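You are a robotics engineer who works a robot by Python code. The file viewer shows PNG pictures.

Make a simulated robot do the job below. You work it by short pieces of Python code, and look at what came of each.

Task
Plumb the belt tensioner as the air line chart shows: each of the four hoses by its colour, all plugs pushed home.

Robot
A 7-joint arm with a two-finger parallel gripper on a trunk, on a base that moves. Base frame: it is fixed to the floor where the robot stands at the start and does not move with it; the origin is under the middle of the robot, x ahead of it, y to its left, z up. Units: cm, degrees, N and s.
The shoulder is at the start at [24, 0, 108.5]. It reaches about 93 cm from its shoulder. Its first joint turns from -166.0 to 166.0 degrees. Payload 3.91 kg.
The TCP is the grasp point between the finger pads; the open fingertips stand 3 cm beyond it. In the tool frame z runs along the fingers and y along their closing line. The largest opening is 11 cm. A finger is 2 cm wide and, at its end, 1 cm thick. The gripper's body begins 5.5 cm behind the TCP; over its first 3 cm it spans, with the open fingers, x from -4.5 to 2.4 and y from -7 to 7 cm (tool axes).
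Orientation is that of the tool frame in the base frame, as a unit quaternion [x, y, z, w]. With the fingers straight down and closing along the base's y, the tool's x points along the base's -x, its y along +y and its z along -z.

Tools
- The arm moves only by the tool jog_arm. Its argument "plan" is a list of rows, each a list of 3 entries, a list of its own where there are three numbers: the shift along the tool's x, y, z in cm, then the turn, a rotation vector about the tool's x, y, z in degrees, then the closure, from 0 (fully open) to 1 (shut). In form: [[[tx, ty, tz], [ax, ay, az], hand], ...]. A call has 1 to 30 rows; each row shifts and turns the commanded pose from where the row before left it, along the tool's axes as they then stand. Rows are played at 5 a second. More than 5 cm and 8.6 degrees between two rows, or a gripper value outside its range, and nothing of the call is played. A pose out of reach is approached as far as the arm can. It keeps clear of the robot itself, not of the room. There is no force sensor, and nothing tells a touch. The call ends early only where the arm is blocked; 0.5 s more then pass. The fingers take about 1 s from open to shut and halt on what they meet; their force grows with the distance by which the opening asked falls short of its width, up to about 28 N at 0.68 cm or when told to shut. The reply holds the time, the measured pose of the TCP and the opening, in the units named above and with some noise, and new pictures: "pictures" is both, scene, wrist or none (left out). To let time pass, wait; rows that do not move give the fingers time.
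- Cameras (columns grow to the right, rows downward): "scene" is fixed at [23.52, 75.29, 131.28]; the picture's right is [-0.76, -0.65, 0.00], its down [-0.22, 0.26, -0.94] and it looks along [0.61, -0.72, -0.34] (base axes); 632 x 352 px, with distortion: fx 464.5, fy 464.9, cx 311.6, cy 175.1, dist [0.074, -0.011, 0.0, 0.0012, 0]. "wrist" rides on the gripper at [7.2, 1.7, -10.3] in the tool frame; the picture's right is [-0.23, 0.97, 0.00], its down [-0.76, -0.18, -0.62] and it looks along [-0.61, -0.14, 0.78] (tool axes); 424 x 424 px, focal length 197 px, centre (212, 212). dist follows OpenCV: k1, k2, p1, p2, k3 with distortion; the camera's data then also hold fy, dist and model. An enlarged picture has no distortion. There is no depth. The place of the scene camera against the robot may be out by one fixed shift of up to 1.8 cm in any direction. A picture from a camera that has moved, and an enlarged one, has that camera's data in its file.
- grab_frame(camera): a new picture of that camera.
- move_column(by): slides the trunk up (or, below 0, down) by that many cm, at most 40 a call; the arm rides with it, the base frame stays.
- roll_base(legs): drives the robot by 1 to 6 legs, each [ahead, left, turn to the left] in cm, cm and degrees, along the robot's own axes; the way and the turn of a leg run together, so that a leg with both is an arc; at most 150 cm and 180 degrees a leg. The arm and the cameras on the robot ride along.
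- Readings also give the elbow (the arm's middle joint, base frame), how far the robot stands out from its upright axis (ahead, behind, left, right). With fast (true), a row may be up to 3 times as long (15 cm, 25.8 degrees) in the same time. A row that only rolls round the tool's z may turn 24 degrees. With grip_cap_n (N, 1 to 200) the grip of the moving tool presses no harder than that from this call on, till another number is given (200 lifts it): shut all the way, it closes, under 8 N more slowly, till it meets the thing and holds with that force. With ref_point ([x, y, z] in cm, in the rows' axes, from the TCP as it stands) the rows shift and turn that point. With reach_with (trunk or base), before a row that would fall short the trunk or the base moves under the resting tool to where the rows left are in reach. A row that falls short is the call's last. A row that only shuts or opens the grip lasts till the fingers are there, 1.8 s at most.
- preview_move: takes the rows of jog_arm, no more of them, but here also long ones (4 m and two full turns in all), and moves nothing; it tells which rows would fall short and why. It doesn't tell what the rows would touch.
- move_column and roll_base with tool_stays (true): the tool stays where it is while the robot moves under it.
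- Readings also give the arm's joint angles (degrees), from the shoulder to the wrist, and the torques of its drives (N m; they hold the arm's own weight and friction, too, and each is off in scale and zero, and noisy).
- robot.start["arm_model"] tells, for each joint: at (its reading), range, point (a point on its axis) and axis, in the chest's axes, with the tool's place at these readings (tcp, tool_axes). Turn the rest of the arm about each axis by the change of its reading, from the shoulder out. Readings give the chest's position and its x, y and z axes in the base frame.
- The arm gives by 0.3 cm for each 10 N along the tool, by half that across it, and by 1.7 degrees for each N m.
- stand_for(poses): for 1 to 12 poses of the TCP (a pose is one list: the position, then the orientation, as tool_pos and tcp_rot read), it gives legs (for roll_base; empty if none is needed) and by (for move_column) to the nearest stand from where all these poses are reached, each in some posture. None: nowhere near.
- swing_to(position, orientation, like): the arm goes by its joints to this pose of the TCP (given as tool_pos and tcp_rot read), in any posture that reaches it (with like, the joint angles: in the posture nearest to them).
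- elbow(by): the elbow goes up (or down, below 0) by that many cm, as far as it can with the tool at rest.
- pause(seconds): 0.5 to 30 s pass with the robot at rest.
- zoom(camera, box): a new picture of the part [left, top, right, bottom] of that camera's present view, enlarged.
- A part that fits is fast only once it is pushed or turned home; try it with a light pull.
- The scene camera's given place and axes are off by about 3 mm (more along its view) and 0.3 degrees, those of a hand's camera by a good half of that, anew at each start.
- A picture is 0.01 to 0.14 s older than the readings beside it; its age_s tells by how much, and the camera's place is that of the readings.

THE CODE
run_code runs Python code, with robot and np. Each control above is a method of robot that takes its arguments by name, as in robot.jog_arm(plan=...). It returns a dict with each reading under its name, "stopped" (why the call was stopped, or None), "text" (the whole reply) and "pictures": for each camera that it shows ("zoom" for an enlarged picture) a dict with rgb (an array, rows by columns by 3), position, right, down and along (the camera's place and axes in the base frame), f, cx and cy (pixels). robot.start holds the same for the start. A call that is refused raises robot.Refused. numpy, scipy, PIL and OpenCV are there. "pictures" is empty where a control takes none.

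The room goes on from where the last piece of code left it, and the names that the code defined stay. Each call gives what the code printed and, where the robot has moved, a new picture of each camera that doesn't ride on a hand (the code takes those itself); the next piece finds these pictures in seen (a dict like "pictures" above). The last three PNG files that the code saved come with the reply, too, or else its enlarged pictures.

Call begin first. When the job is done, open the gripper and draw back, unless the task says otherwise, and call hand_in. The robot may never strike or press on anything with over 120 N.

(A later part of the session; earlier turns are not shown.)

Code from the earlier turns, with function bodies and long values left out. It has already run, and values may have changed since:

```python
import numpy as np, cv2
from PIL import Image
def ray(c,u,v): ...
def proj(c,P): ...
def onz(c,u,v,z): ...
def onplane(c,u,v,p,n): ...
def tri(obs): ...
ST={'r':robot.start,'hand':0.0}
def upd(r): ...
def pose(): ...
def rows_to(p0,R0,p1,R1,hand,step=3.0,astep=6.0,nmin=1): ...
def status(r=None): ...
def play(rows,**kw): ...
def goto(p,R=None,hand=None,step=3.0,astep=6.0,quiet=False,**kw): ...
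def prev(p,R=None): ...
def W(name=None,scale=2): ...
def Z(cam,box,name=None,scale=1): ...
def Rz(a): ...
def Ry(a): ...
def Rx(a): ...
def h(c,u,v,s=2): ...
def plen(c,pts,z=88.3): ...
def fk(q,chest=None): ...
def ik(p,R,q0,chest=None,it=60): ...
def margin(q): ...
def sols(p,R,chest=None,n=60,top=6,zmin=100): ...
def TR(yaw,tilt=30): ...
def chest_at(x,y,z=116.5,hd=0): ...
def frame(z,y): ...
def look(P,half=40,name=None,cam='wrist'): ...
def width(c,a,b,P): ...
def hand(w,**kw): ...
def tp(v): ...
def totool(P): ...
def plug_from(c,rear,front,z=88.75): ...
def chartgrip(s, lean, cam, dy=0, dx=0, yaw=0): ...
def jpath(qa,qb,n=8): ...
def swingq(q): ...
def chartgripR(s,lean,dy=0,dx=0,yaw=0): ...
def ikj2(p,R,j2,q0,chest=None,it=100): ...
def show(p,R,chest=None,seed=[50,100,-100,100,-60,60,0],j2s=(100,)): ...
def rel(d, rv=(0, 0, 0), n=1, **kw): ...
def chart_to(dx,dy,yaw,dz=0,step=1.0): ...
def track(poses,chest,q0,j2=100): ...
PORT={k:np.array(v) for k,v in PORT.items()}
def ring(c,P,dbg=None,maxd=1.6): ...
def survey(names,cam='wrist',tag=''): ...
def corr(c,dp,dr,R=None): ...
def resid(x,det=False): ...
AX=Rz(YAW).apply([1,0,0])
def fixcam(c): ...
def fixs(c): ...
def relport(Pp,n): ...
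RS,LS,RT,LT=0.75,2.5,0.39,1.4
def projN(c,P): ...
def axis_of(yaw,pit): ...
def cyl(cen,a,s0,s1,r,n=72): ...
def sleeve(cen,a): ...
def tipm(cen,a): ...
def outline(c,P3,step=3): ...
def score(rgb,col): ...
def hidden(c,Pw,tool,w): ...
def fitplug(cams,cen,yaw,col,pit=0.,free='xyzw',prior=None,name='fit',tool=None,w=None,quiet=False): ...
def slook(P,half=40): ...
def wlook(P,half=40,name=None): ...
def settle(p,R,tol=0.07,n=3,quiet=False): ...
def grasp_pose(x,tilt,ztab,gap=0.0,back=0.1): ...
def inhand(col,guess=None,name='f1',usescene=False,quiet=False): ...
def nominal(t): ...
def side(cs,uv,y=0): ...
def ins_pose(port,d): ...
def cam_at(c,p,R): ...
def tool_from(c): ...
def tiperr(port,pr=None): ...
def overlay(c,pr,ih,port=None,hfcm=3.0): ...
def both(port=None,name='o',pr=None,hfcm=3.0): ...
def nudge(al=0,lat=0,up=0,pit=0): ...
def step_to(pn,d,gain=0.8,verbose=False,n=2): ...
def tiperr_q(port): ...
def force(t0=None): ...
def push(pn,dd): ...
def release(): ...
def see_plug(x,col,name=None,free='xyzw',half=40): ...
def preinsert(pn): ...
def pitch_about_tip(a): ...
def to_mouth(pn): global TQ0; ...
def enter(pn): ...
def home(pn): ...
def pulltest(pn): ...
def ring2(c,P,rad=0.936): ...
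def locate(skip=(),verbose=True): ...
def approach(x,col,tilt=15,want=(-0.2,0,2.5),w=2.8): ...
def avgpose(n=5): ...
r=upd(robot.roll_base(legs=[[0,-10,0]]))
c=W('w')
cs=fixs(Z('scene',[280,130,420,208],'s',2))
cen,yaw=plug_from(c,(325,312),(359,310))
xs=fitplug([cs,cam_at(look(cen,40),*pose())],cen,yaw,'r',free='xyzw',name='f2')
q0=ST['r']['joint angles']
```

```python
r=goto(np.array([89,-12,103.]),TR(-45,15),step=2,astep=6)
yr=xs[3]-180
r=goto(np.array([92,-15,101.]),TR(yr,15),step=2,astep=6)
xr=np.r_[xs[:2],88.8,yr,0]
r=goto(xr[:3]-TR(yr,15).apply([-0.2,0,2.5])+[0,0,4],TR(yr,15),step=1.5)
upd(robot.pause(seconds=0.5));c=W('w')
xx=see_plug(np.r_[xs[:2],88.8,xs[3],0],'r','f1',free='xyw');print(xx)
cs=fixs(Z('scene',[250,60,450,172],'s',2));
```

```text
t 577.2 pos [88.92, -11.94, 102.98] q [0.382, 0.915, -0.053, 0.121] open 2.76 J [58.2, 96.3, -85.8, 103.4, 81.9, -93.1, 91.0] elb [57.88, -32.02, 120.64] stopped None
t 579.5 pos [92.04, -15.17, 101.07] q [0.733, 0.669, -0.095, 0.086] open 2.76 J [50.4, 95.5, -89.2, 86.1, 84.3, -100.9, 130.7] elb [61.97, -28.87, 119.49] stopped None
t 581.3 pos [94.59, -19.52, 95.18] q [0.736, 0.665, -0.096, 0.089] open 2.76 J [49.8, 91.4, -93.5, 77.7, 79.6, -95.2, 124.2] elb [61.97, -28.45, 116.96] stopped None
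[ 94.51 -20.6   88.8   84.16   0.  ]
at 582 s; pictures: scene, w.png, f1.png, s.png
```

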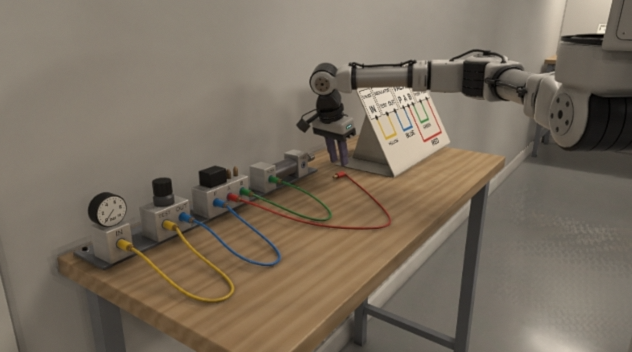

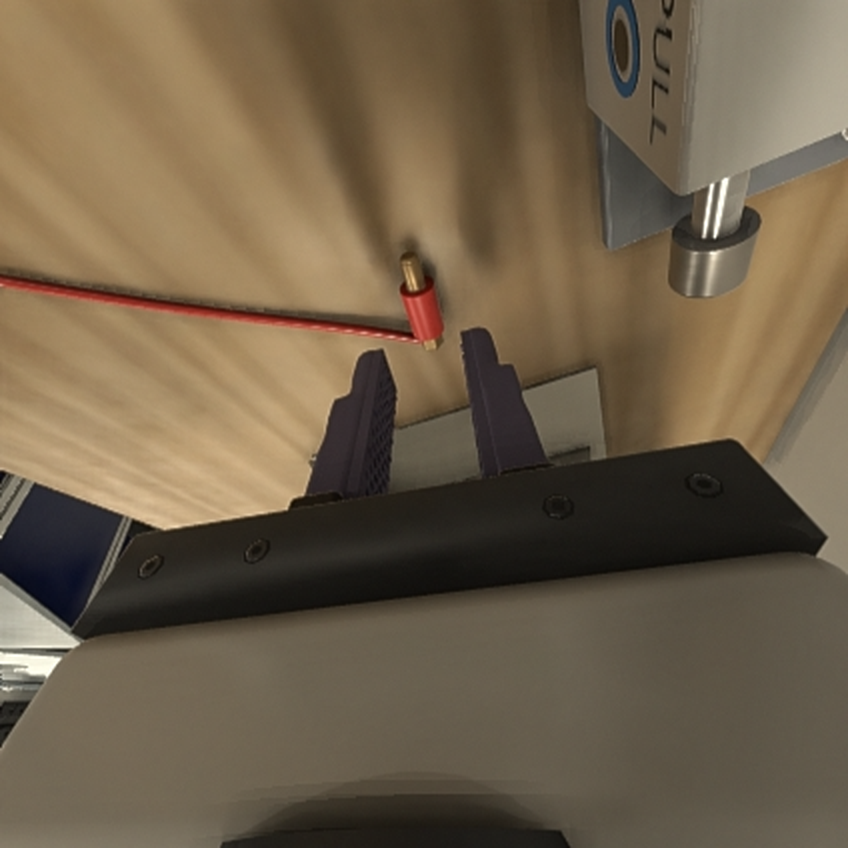

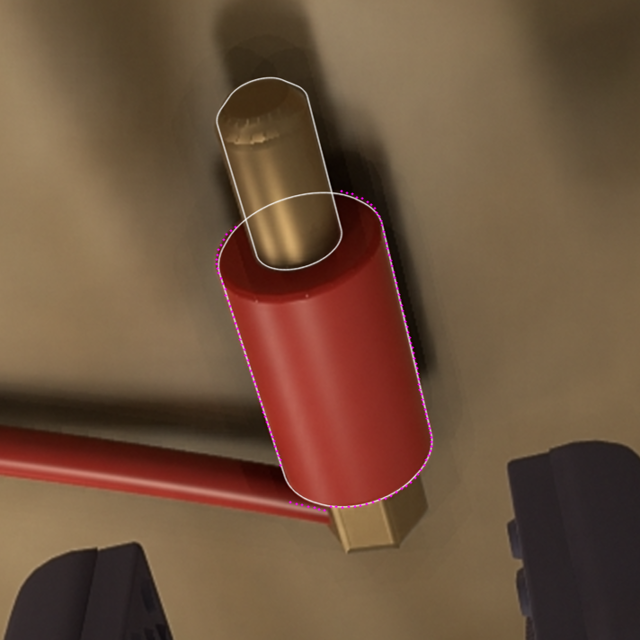

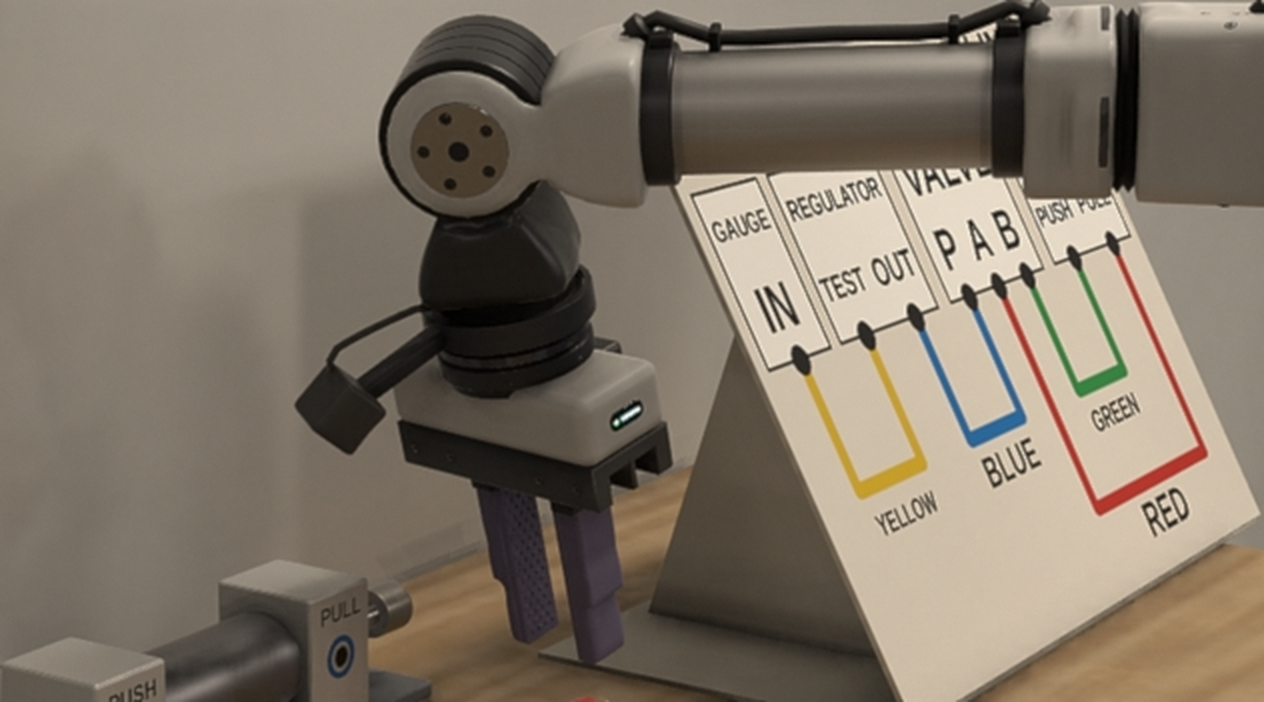

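```python
want=np.array([-0.55,0,2.6])
for hg in (1.0,0.0):
    p,R=pose();e=xx[:3]-R.apply(want)-p;rel(e+[0,0,hg],n=3);upd(robot.pause(seconds=0.5))
    xx=see_plug(xx,'r','f1',free='xyw');print(xx,totool(xx[:3]))
c=W('w')
```

```text
[ 94.6  -20.75  88.8   84.16   0.  ] [-0.24 -0.05  3.45]
[ 94.51 -20.72  88.8   84.16   0.  ] [-0.62  0.    2.64]
at 585 s; pictures: scene, f1.png, w.png
```

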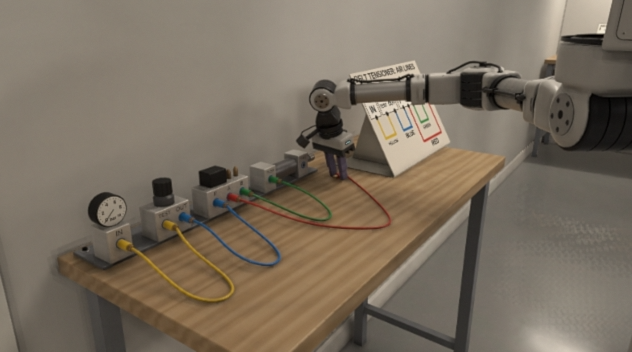

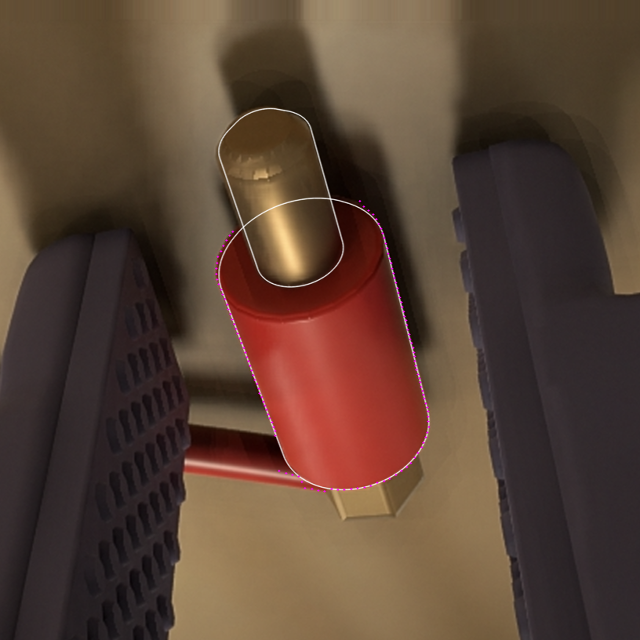

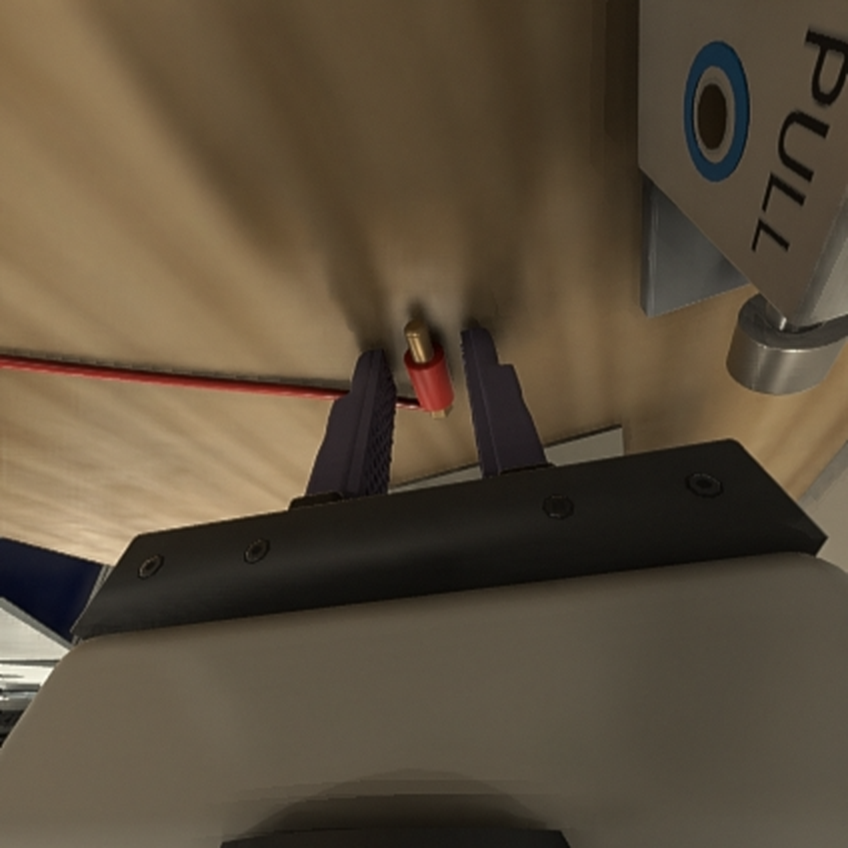

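```python
r=hand(0);status(r);p0,R0=pose()
r=rel([-1,0.5,1.5],n=3)
r=goto(np.array([85,-11,93.]),TR(yr-22,15),step=1.2,astep=4)
r=goto(np.array([88,-10.5,p0[2]+0.3]),TR(yr-22,15),step=0.8,astep=4)
p,R=pose();r=rel([0.3,0,p0[2]-p[2]+0.05],n=2);status(r)
hand(2.8);upd(robot.pause(seconds=1));c=W('w');r=rel([0,0,7],n=5)
cs=fixs(Z('scene',[250,120,450,232],'s',2));
```

```text
t 586.0 pos [94.63, -19.45, 91.18] q [0.736, 0.665, -0.096, 0.089] open 1.36 J [49.4, 87.8, -95.2, 77.1, 76.6, -92.9, 124.8] elb [62.32, -28.16, 114.32] stopped None
t 590.4 pos [85.09, -11.03, 93.27] q [0.847, 0.516, -0.114, 0.065] open 1.36 J [53.3, 85.8, -92.1, 98.6, 81.7, -103.2, 163.3] elb [60.44, -29.78, 114.1] stopped None
t 591.9 pos [87.91, -10.47, 91.47] q [0.849, 0.512, -0.111, 0.07] open 1.36 J [49.2, 85.8, -93.5, 92.1, 80.6, -100.7, 161.5] elb [62.07, -28.21, 113.56] stopped None
t 592.6 pos [88.22, -10.42, 91.23] q [0.849, 0.512, -0.111, 0.069] open 1.36 J [48.9, 85.4, -93.7, 91.4, 80.3, -100.6, 161.2] elb [62.14, -28.04, 113.62] stopped None
at 597 s; pictures: scene, w.png, s.png
```

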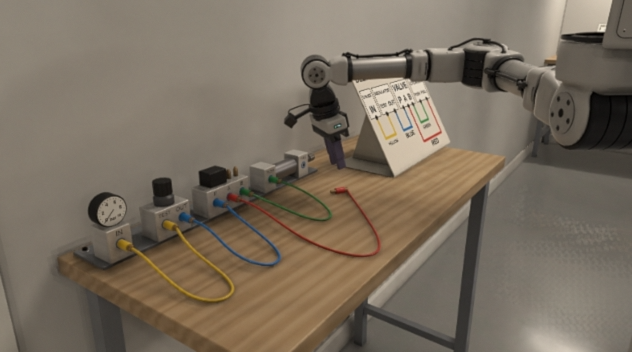

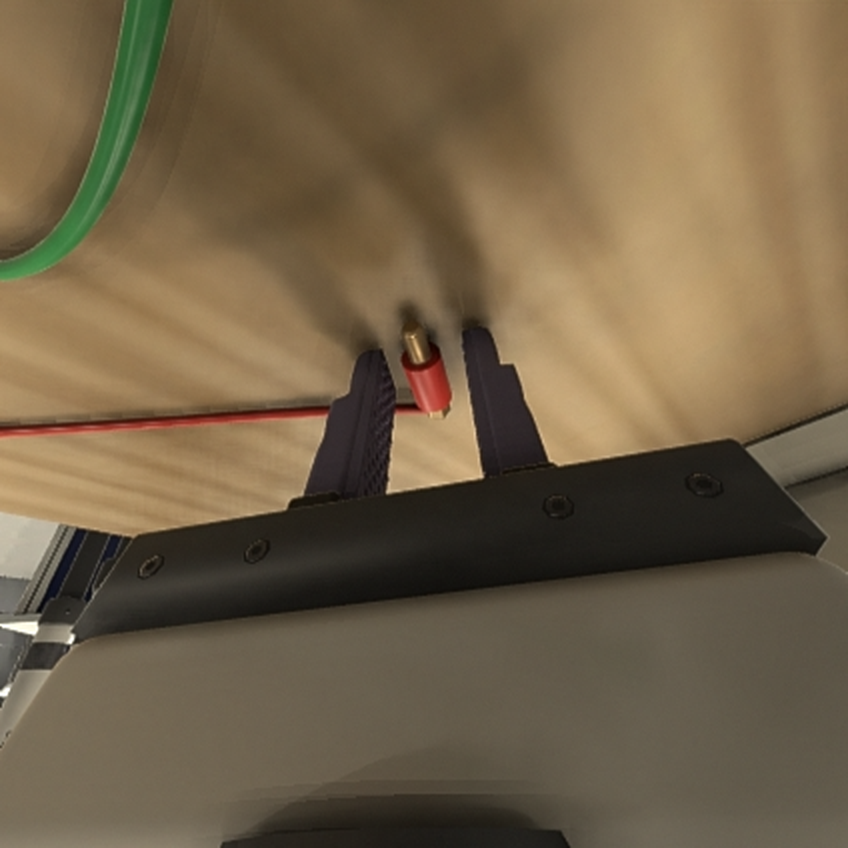

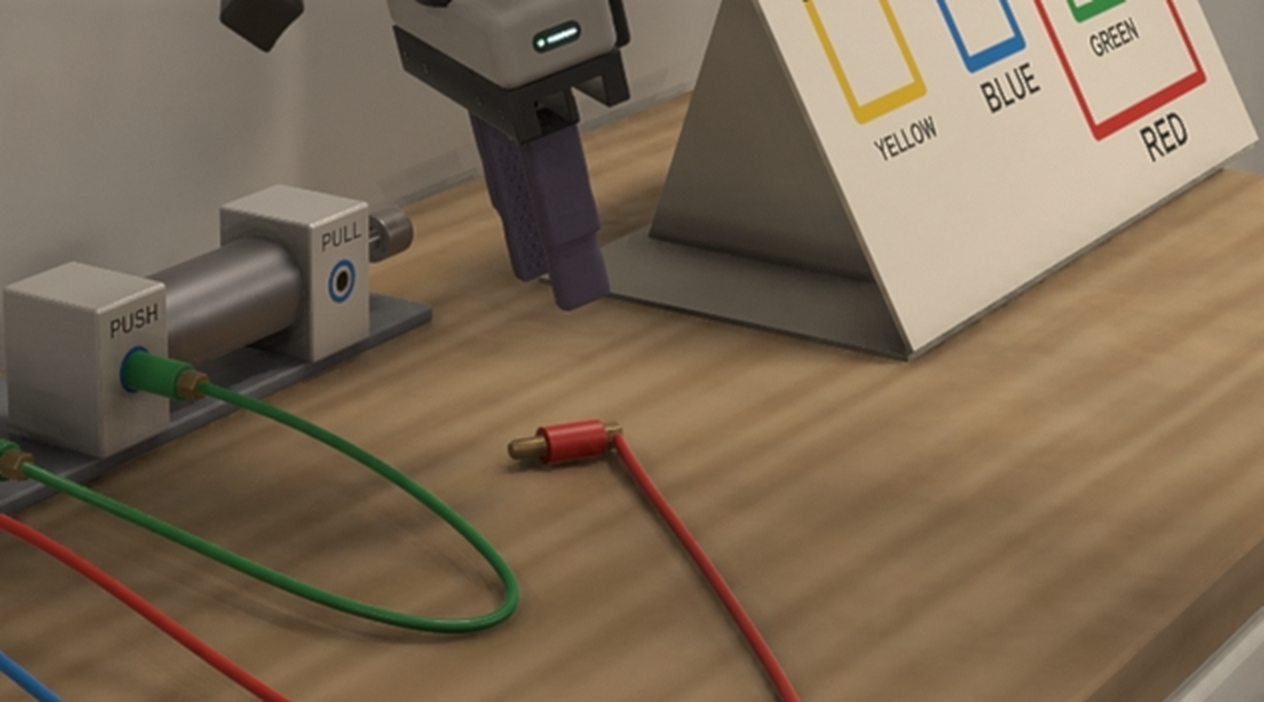

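```python
r=goto(np.array([87,-10,101.]),TR(-40,15),step=2,astep=6)
r=goto(np.array([87,-12,100.]),TR(60,15),step=2,astep=6)
x=np.r_[onz(*h(cs,575,441),88.8),62,0];print(x)
r=goto(x[:3]-TR(62,15).apply([-0.2,0,2.5])+[0,0,4],TR(62,15),step=2)
upd(robot.pause(seconds=0.5))
x=see_plug(x,'r','f1',free='xyw');print(x)
cw=cam_at(look(x[:3],40),*pose())
x2=fitplug([cw],x[:3],x[3],'r',free='xyzwp',name='f2')
x3=fitplug([slook(x[:3],30)],x[:3],x[3],'r',free='xzp',name='f3')
```

```text
t 599.6 pos [87.0, -9.93, 101.13] q [0.338, 0.931, -0.043, 0.127] open 2.87 J [59.3, 97.5, -88.7, 109.3, 82.1, -88.8, 91.3] elb [57.17, -32.17, 121.23] stopped None
t 603.4 pos [87.05, -12.06, 99.96] q [-0.495, 0.859, 0.067, 0.112] open 2.87 J [66.8, 88.5, -84.8, 102.5, 95.7, -81.9, -23.5] elb [53.34, -35.14, 116.36] stopped None
[ 87.45 -11.65  88.8   62.     0.  ]
t 605.2 pos [86.91, -12.45, 95.3] q [-0.508, 0.851, 0.068, 0.111] open 2.87 J [67.4, 85.0, -88.8, 102.1, 92.2, -79.0, -26.7] elb [52.88, -35.25, 114.07] stopped None
[ 87.69 -11.36  88.8   62.6    0.  ]
plug centre [ 87.65 -11.42  88.87] yaw 62.8 pitch 2.1 n 127 med res 0.000
plug centre [ 87.4  -11.36  88.85] yaw 62.6 pitch 0.5 n 120 med res 0.007
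at 606 s; pictures: scene, f1.png, f2.png, f3.png
```

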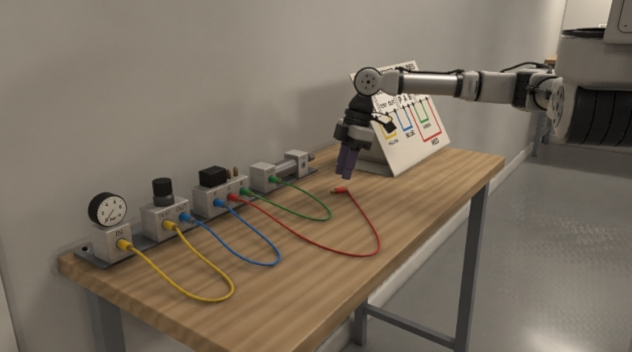

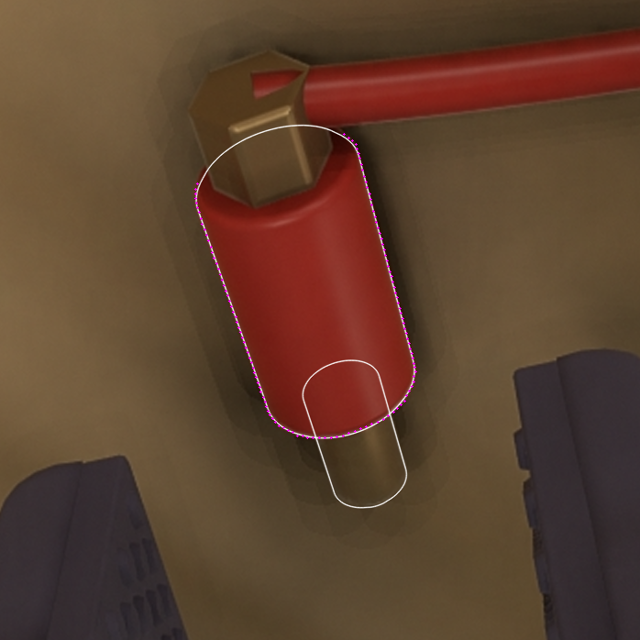

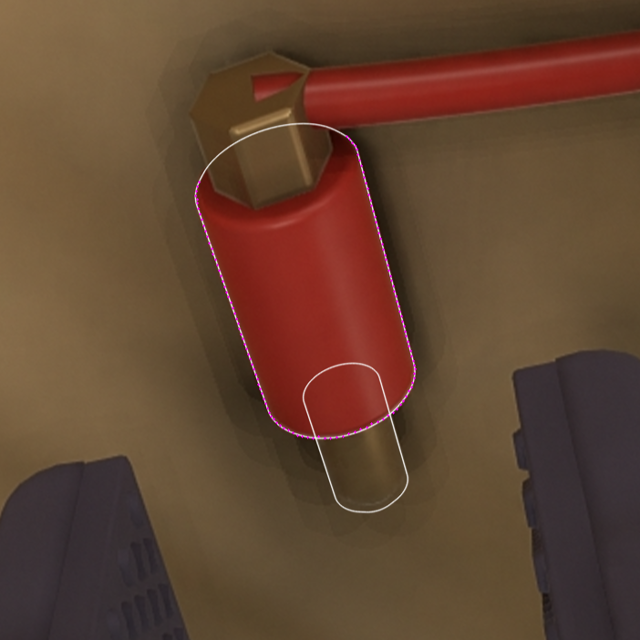

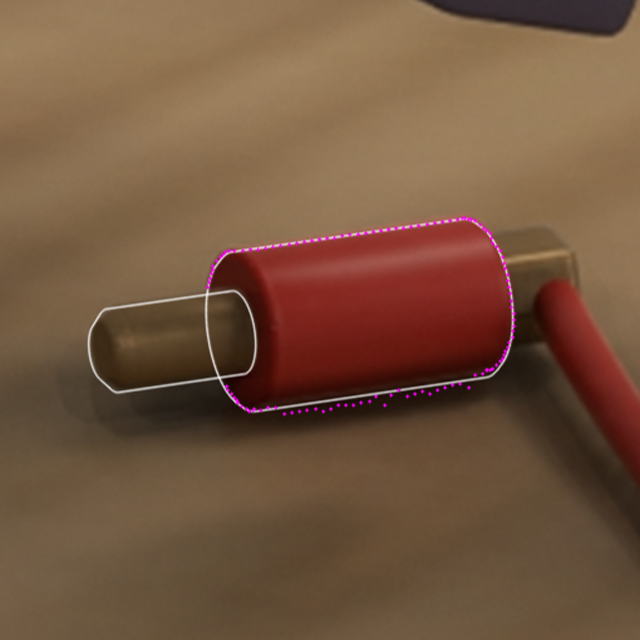

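```python
x=approach2(np.r_[x2[:4],0],'r',w=2.5,z=88.86,want=(-0.08,0,2.5))
pr=pose();cw=cam_at(look(x[:3],40),*pr)
xx=fitplug([cw],x[:3],x[3],'r',free='xyzw',name='f2',tool=pr);cc=pr[1].inv().apply(xx[:3]-pr[0]);print(cc)
```

```text
plug [ 87.59 -11.58  88.86  62.5 ] in tool [0.82 0.01 5.17] to go [-0.09 -0.16 -2.82] dyaw -0.6
plug [ 87.73 -11.42  88.86  62.74] in tool [0.06 0.06 3.51] to go [ 0.01  0.14 -1.02] dyaw 0.0
plug [ 87.62 -11.44  88.86  62.7 ] in tool [0.12 0.03 2.67] to go [-0.1  -0.12 -0.22] dyaw -0.0
plug [ 87.75 -11.58  88.86  62.73] in tool [-0.08 -0.02  2.6 ] to go [ 0.03  0.01 -0.1 ] dyaw 0.0
plug [ 87.75 -11.57  88.86  62.71] in tool [-0.08 -0.02  2.61] to go [ 0.03  0.02 -0.11] dyaw -0.0
with free range [-0.06 -0.11  2.48]
expected in hand [-0.09  0.    2.53] tilt 15.0
t 614.0 pos [87.16, -12.01, 91.28] q [-0.516, 0.847, 0.067, 0.112] open 2.49 J [66.8, 81.5, -91.7, 101.2, 88.2, -76.6, -28.0] elb [53.46, -34.9, 111.64] stopped None
plug centre [ 87.59 -11.44  88.9 ] yaw 62.7 pitch 0.0 n 126 med res 0.004
[-0.06 -0.11  2.48]
at 614 s; pictures: scene, f1.png, f2.png
```

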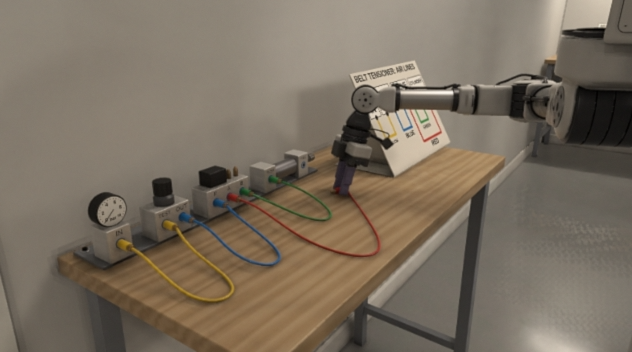

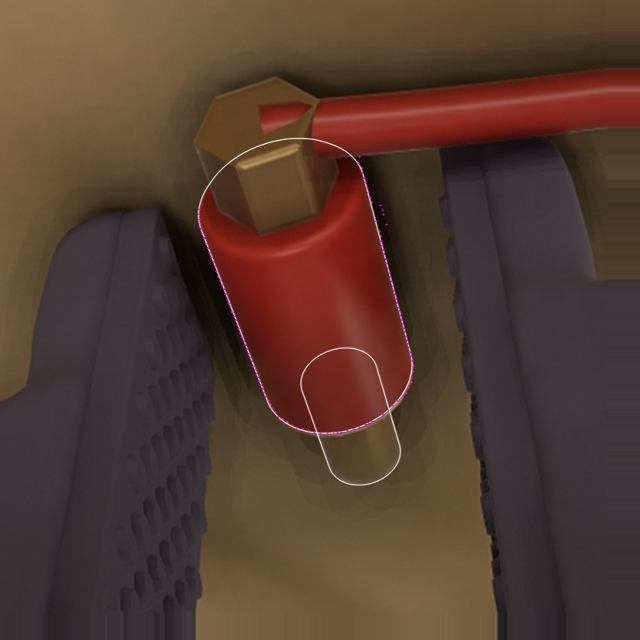

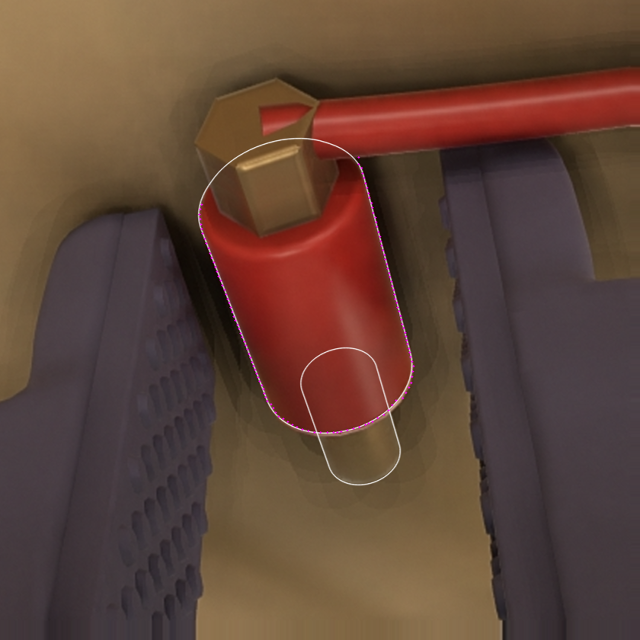

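```python
cc[1]=0;ST['ih']=(cc,ST['ih'][1])
r=hand(0);status(r)
r=rel([0,0,4],n=4)
r=goto(np.array([88,-13,96.]),TR(42,15),step=1.5,astep=5);upd(robot.pause(seconds=0.5));both(None,'o1',pr=pose())
p,R=ins_pose(PORT['PULL'],6);r=goto(p+[0,0,1],R,step=1.5,astep=5)
preinsert('PULL');c=W('w');status()
```

```text
t 614.8 pos [87.39, -11.91, 91.3] q [-0.516, 0.847, 0.067, 0.112] open 1.36 J [66.7, 81.5, -91.7, 101.0, 88.2, -76.6, -27.9] elb [53.66, -34.79, 111.63] stopped None
t 617.5 pos [88.13, -12.84, 95.95] q [-0.353, 0.926, 0.048, 0.122] open 1.36 J [67.1, 85.7, -88.4, 103.2, 87.5, -77.5, -5.0] elb [53.33, -35.19, 114.44] stopped None
t 620.0 pos [92.11, -14.33, 95.47] q [-0.044, 0.99, 0.005, 0.132] open 1.36 J [62.4, 88.7, -90.2, 98.6, 80.4, -77.2, 32.9] elb [56.05, -33.75, 115.28] stopped None
t 622.5 pos [96.41, -14.04, 94.21] q [-0.041, 0.99, 0.005, 0.131] open 1.36 J [56.1, 87.2, -90.0, 88.4, 79.7, -76.8, 29.4] elb [58.99, -31.31, 114.57] stopped None
rings [('PULL', 50)] res/sigma [-0.2 -0. ] vis-read [ 0.   -0.19 -0.01]
  tip rel port: along -1.62 lat -0.22 up -0.16 | yaw -0.3 pitch 0.2
aim -1.10  tip rel port: along -1.13 lat 0.00 up 0.08 | yaw -0.4 pitch 0.1
t 624.3 pos [96.92, -13.75, 94.61] q [-0.041, 0.99, 0.005, 0.131] open 1.36 J [55.1, 87.2, -89.7, 87.2, 79.8, -76.9, 29.1] elb [59.52, -30.72, 114.2] stopped None
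at 624 s; pictures: scene, o1.png, o.png, w.png
```

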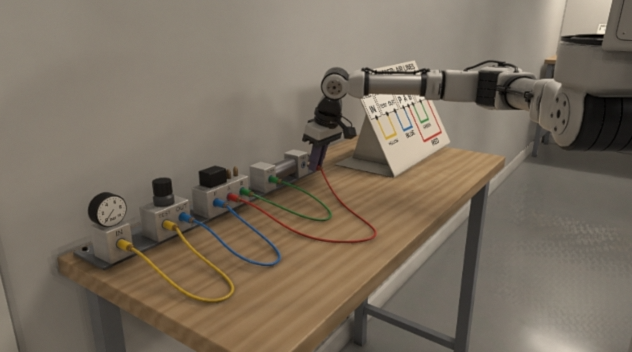

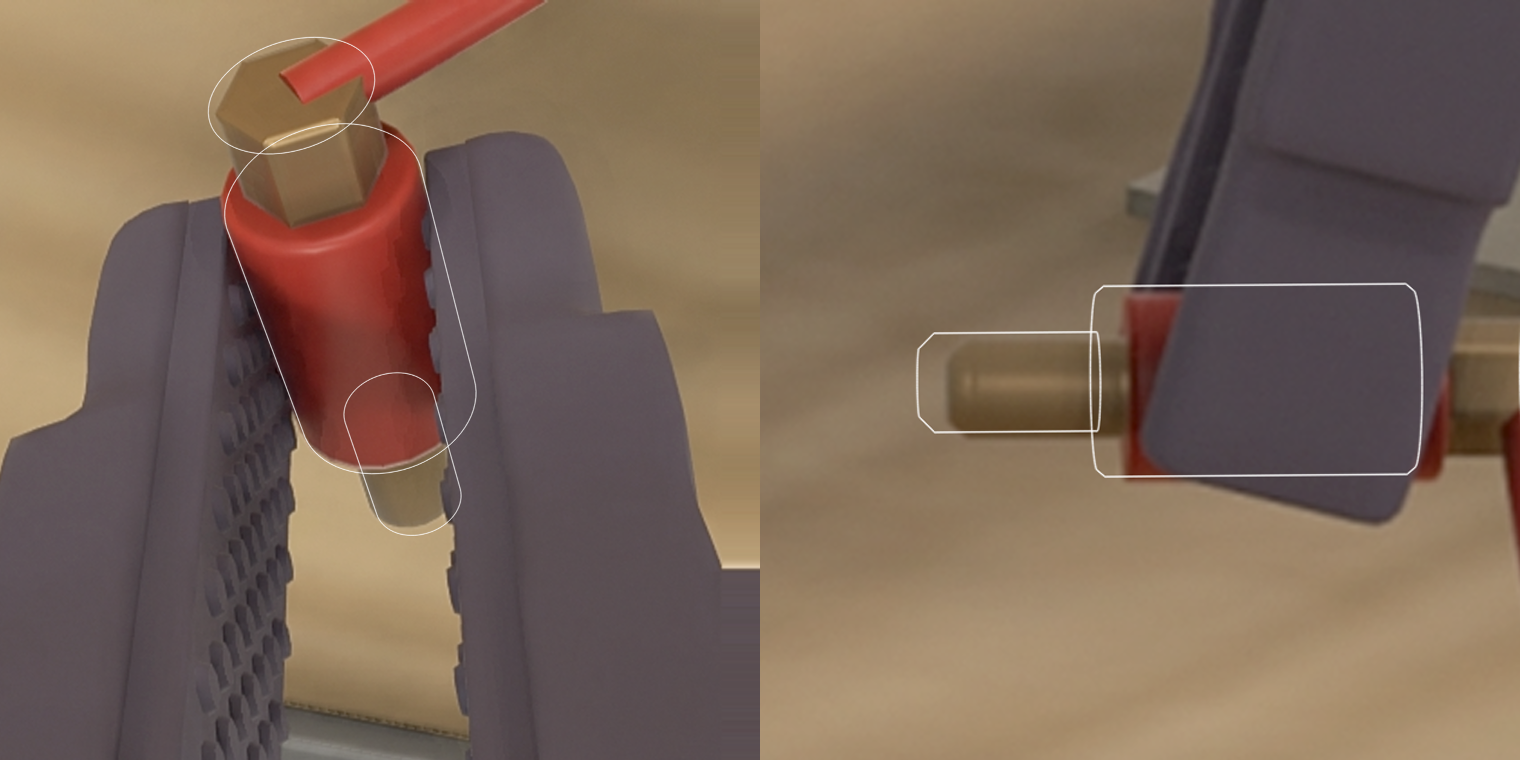

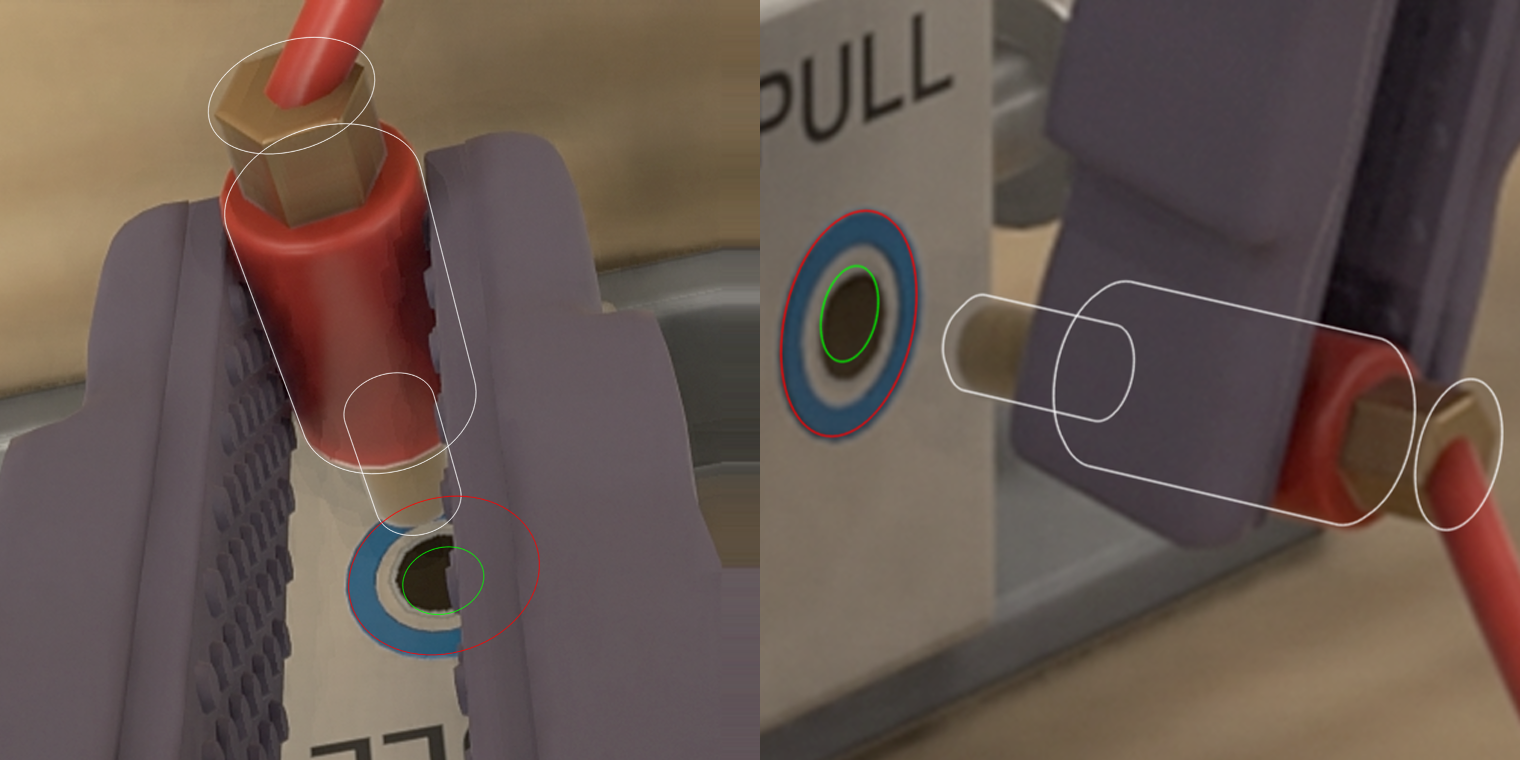

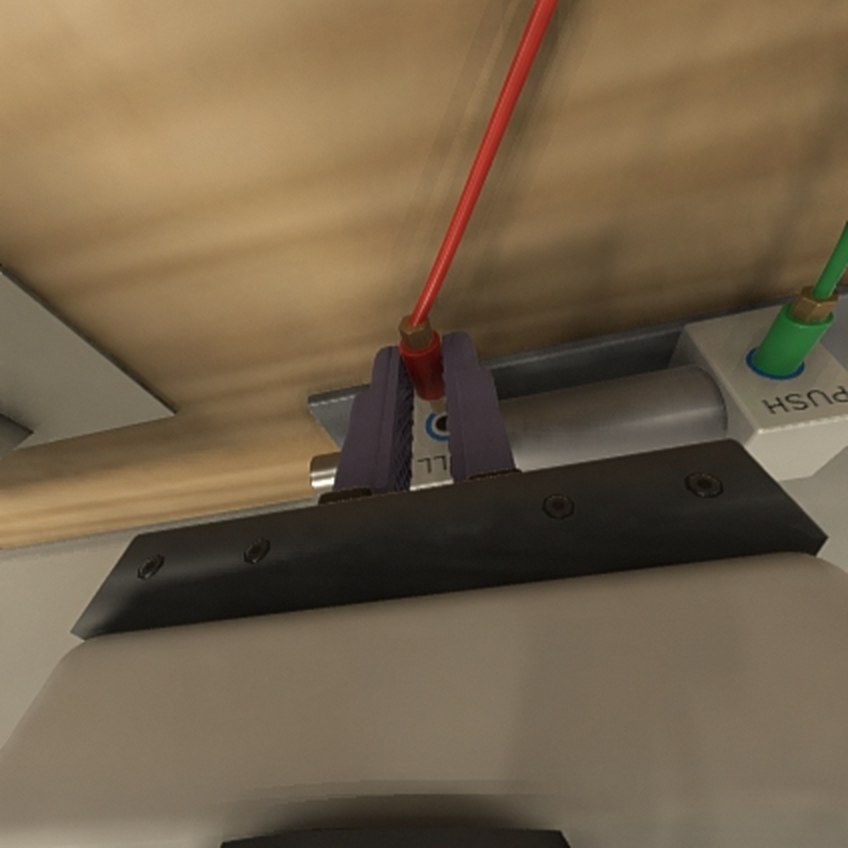

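```python
nudge(al=-0.12,up=0.0)
ok=to_mouth('PULL');print(ok);both(PORT['PULL']);
```

```text
tip rel port: along -1.25 lat 0.00 up 0.08 | yaw -0.4 pitch 0.1
aim -0.80  tip rel port: along -0.75 lat -0.12 up 0.01 | yaw -0.5 pitch 0.1
aim -0.50  tip rel port: along -0.50 lat -0.03 up -0.00 | yaw -0.4 pitch 0.1
aim -0.25  tip rel port: along -0.26 lat -0.07 up -0.09 | yaw -0.4 pitch 0.1
aim -0.22  tip rel port: along -0.13 lat -0.02 up -0.02 | yaw -0.3 pitch 0.1
True
at 629 s; pictures: scene, o.png
```

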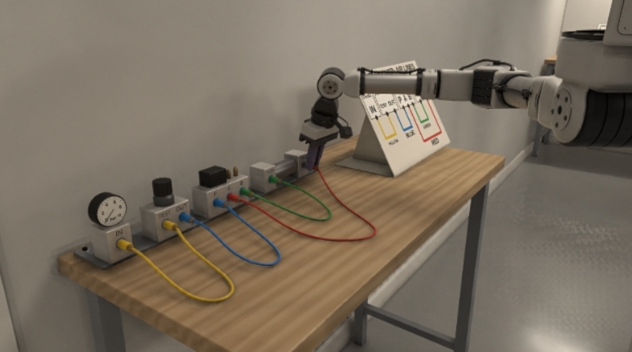

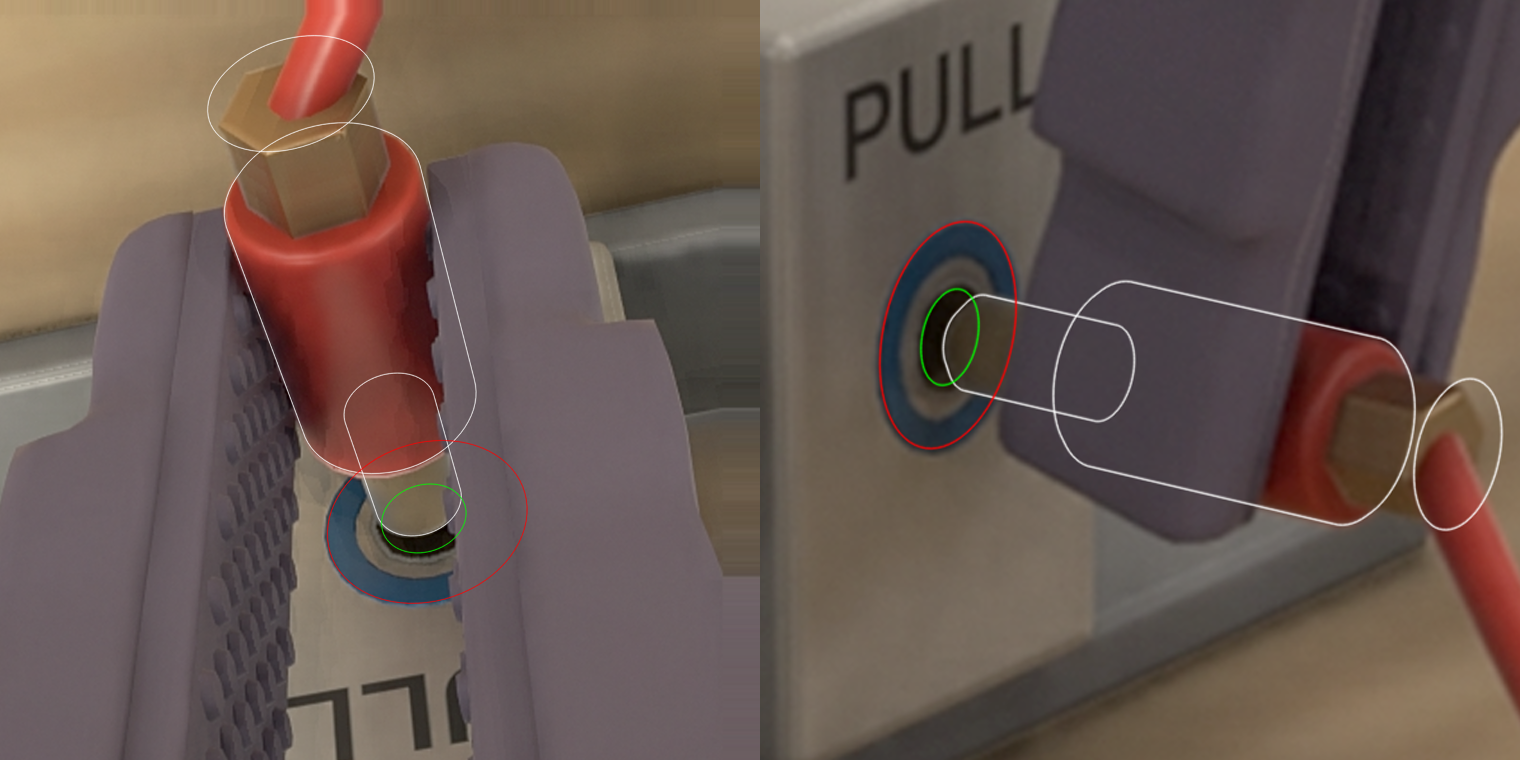

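```python
if enter('PULL'):
    home('PULL');pulltest('PULL')
both(PORT['PULL']);status()
```

```text
aim 0.10  tip rel port: along 0.17 lat 0.02 up 0.20 | yaw -0.3 pitch 0.0
    F [ 0.    0.12 -0.02]
aim 0.40  tip rel port: along 0.31 lat 0.12 up 0.11 | yaw -0.3 pitch 0.2
    F [ 1.47 -0.04 -0.29]
aim 0.70  tip rel port: along 0.72 lat 0.07 up 0.12 | yaw -0.3 pitch 0.1
    F [ 3.76 -0.51 -1.68]
cmd +0.30  tip rel port: along 0.83 lat 0.18 up 0.10 | yaw -0.3 pitch -0.1
    F [ 5.67 -0.28 -1.69]
cmd +0.30  tip rel port: along 0.93 lat 0.09 up 0.21 | yaw -0.3 pitch -0.3
    F [10.96  1.04 -3.43]
cmd +0.30  tip rel port: along 1.14 lat 0.17 up 0.08 | yaw -0.4 pitch -0.6
    F [15.86  1.19 -3.09]
cmd +0.20  tip rel port: along 1.45 lat 0.09 up 0.10 | yaw -0.4 pitch -0.5
    F [11.91 -0.52 -1.53]
cmd +0.20  tip rel port: along 1.52 lat 0.11 up 0.07 | yaw -0.3 pitch -0.7
    F [14.5   0.03 -1.43]
cmd +0.20  tip rel port: along 1.53 lat 0.14 up 0.07 | yaw -0.3 pitch -0.8
    F [20.37  0.85 -1.18]
cmd -0.30  tip rel port: along 1.47 lat 0.08 up 0.07 | yaw -0.3 pitch -0.6
    F [14.66  0.05 -1.3 ]
cmd -0.30  tip rel port: along 1.50 lat 0.08 up 0.06 | yaw -0.3 pitch -0.2
    F [ 4.2  -0.41  0.32]
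cmd -0.20  tip rel port: along 1.53 lat 0.12 up 0.09 | yaw -0.4 pitch 0.2
    F [-1.77  1.57  0.24]
cmd -0.20  tip rel port: along 1.48 lat 0.14 up 0.06 | yaw -0.4 pitch 0.8
    F [-7.83  0.97 -1.63]
t 644.0 pos [99.57, -13.48, 94.37] q [-0.04, 0.99, 0.004, 0.137] open 1.36 J [51.4, 86.1, -89.2, 81.0, 78.9, -76.1, 26.8] elb [61.15, -29.34, 114.47] stopped None
at 644 s; pictures: scene, o.png
```

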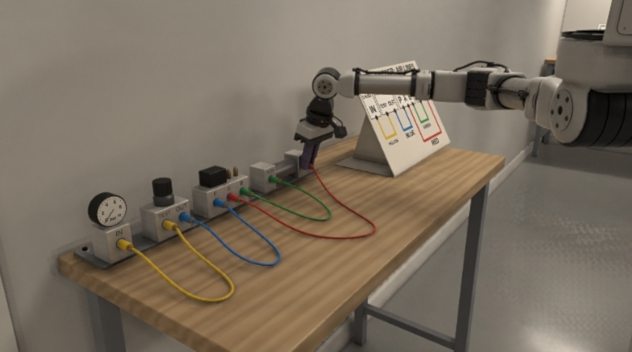

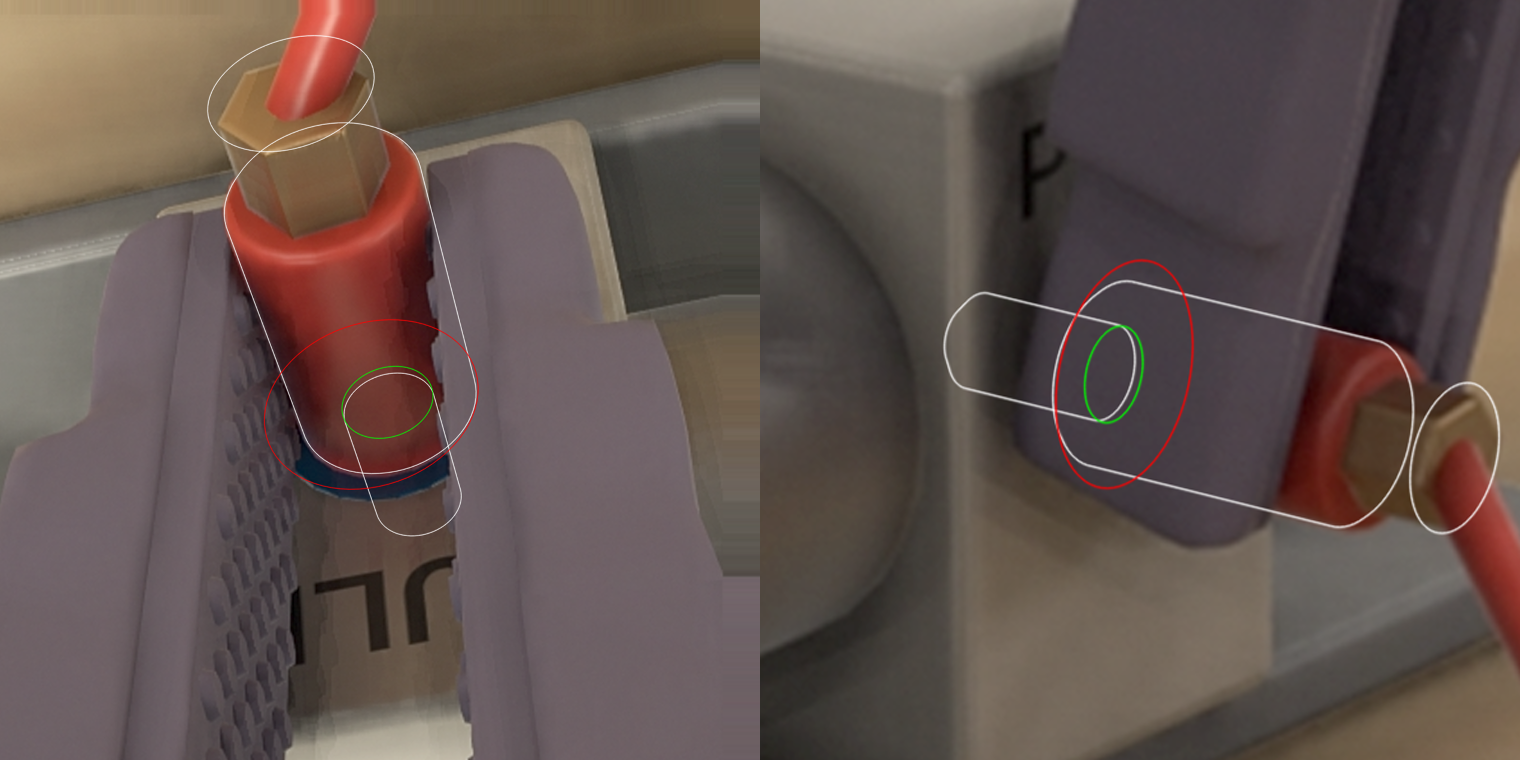

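```python
rel(0.22*AX); release(); PLUGGED=list(PORT)
r=goto(np.array([82,-12,106.]),TR(5,15))
def plugsheet(name):
    ims=[]
    for n in ['IN','TEST','OUT','P','A','B','PUSH','PULL']:
        c=slook(PORT[n]-AX*1.2,30);im=cv2.resize(c['rgb'],None,fx=2,fy=2,interpolation=cv2.INTER_CUBIC).copy()
        cen=PORT[n]-AX*(LS/2-0.05)
        cv2.polylines(im,[((cv2.convexHull(projN(c,sleeve(cen,AX)).astype(np.float32))*2+.5)*16).astype(np.int32)],True,(255,255,255),1,cv2.LINE_AA,4)
        u,v=projN(c,[cen])[0]*2;sc=2*c['f']/((cen-c['position'])@c['along']);hf=int(3*sc)
        ims.append(cv2.resize(cv2.getRectSubPix(im,(2*hf,2*hf),(float(u),float(v))),(400,400),interpolation=cv2.INTER_CUBIC))
    Image.fromarray(np.vstack([np.hstack(ims[:4]),np.hstack(ims[4:])])).save(name+'.png')
plugsheet('ps');c=W('w');cs=fixs(Z('scene',[180,60,500,238],'s',2));
```

```text
t 647.0 pos [95.76, -13.82, 100.35] q [-0.041, 0.991, 0.004, 0.13] open 2.77 J [56.5, 93.9, -86.8, 89.3, 86.4, -80.3, 29.8] elb [58.93, -31.47, 117.64] stopped None
t 648.4 pos [82.13, -12.0, 105.79] q [-0.044, 0.99, 0.004, 0.132] open 2.77 J [72.6, 97.4, -79.7, 117.8, 91.1, -84.4, 42.2] elb [50.17, -36.39, 121.46] stopped None
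at 648 s; pictures: scene, ps.png, w.png, s.png
```

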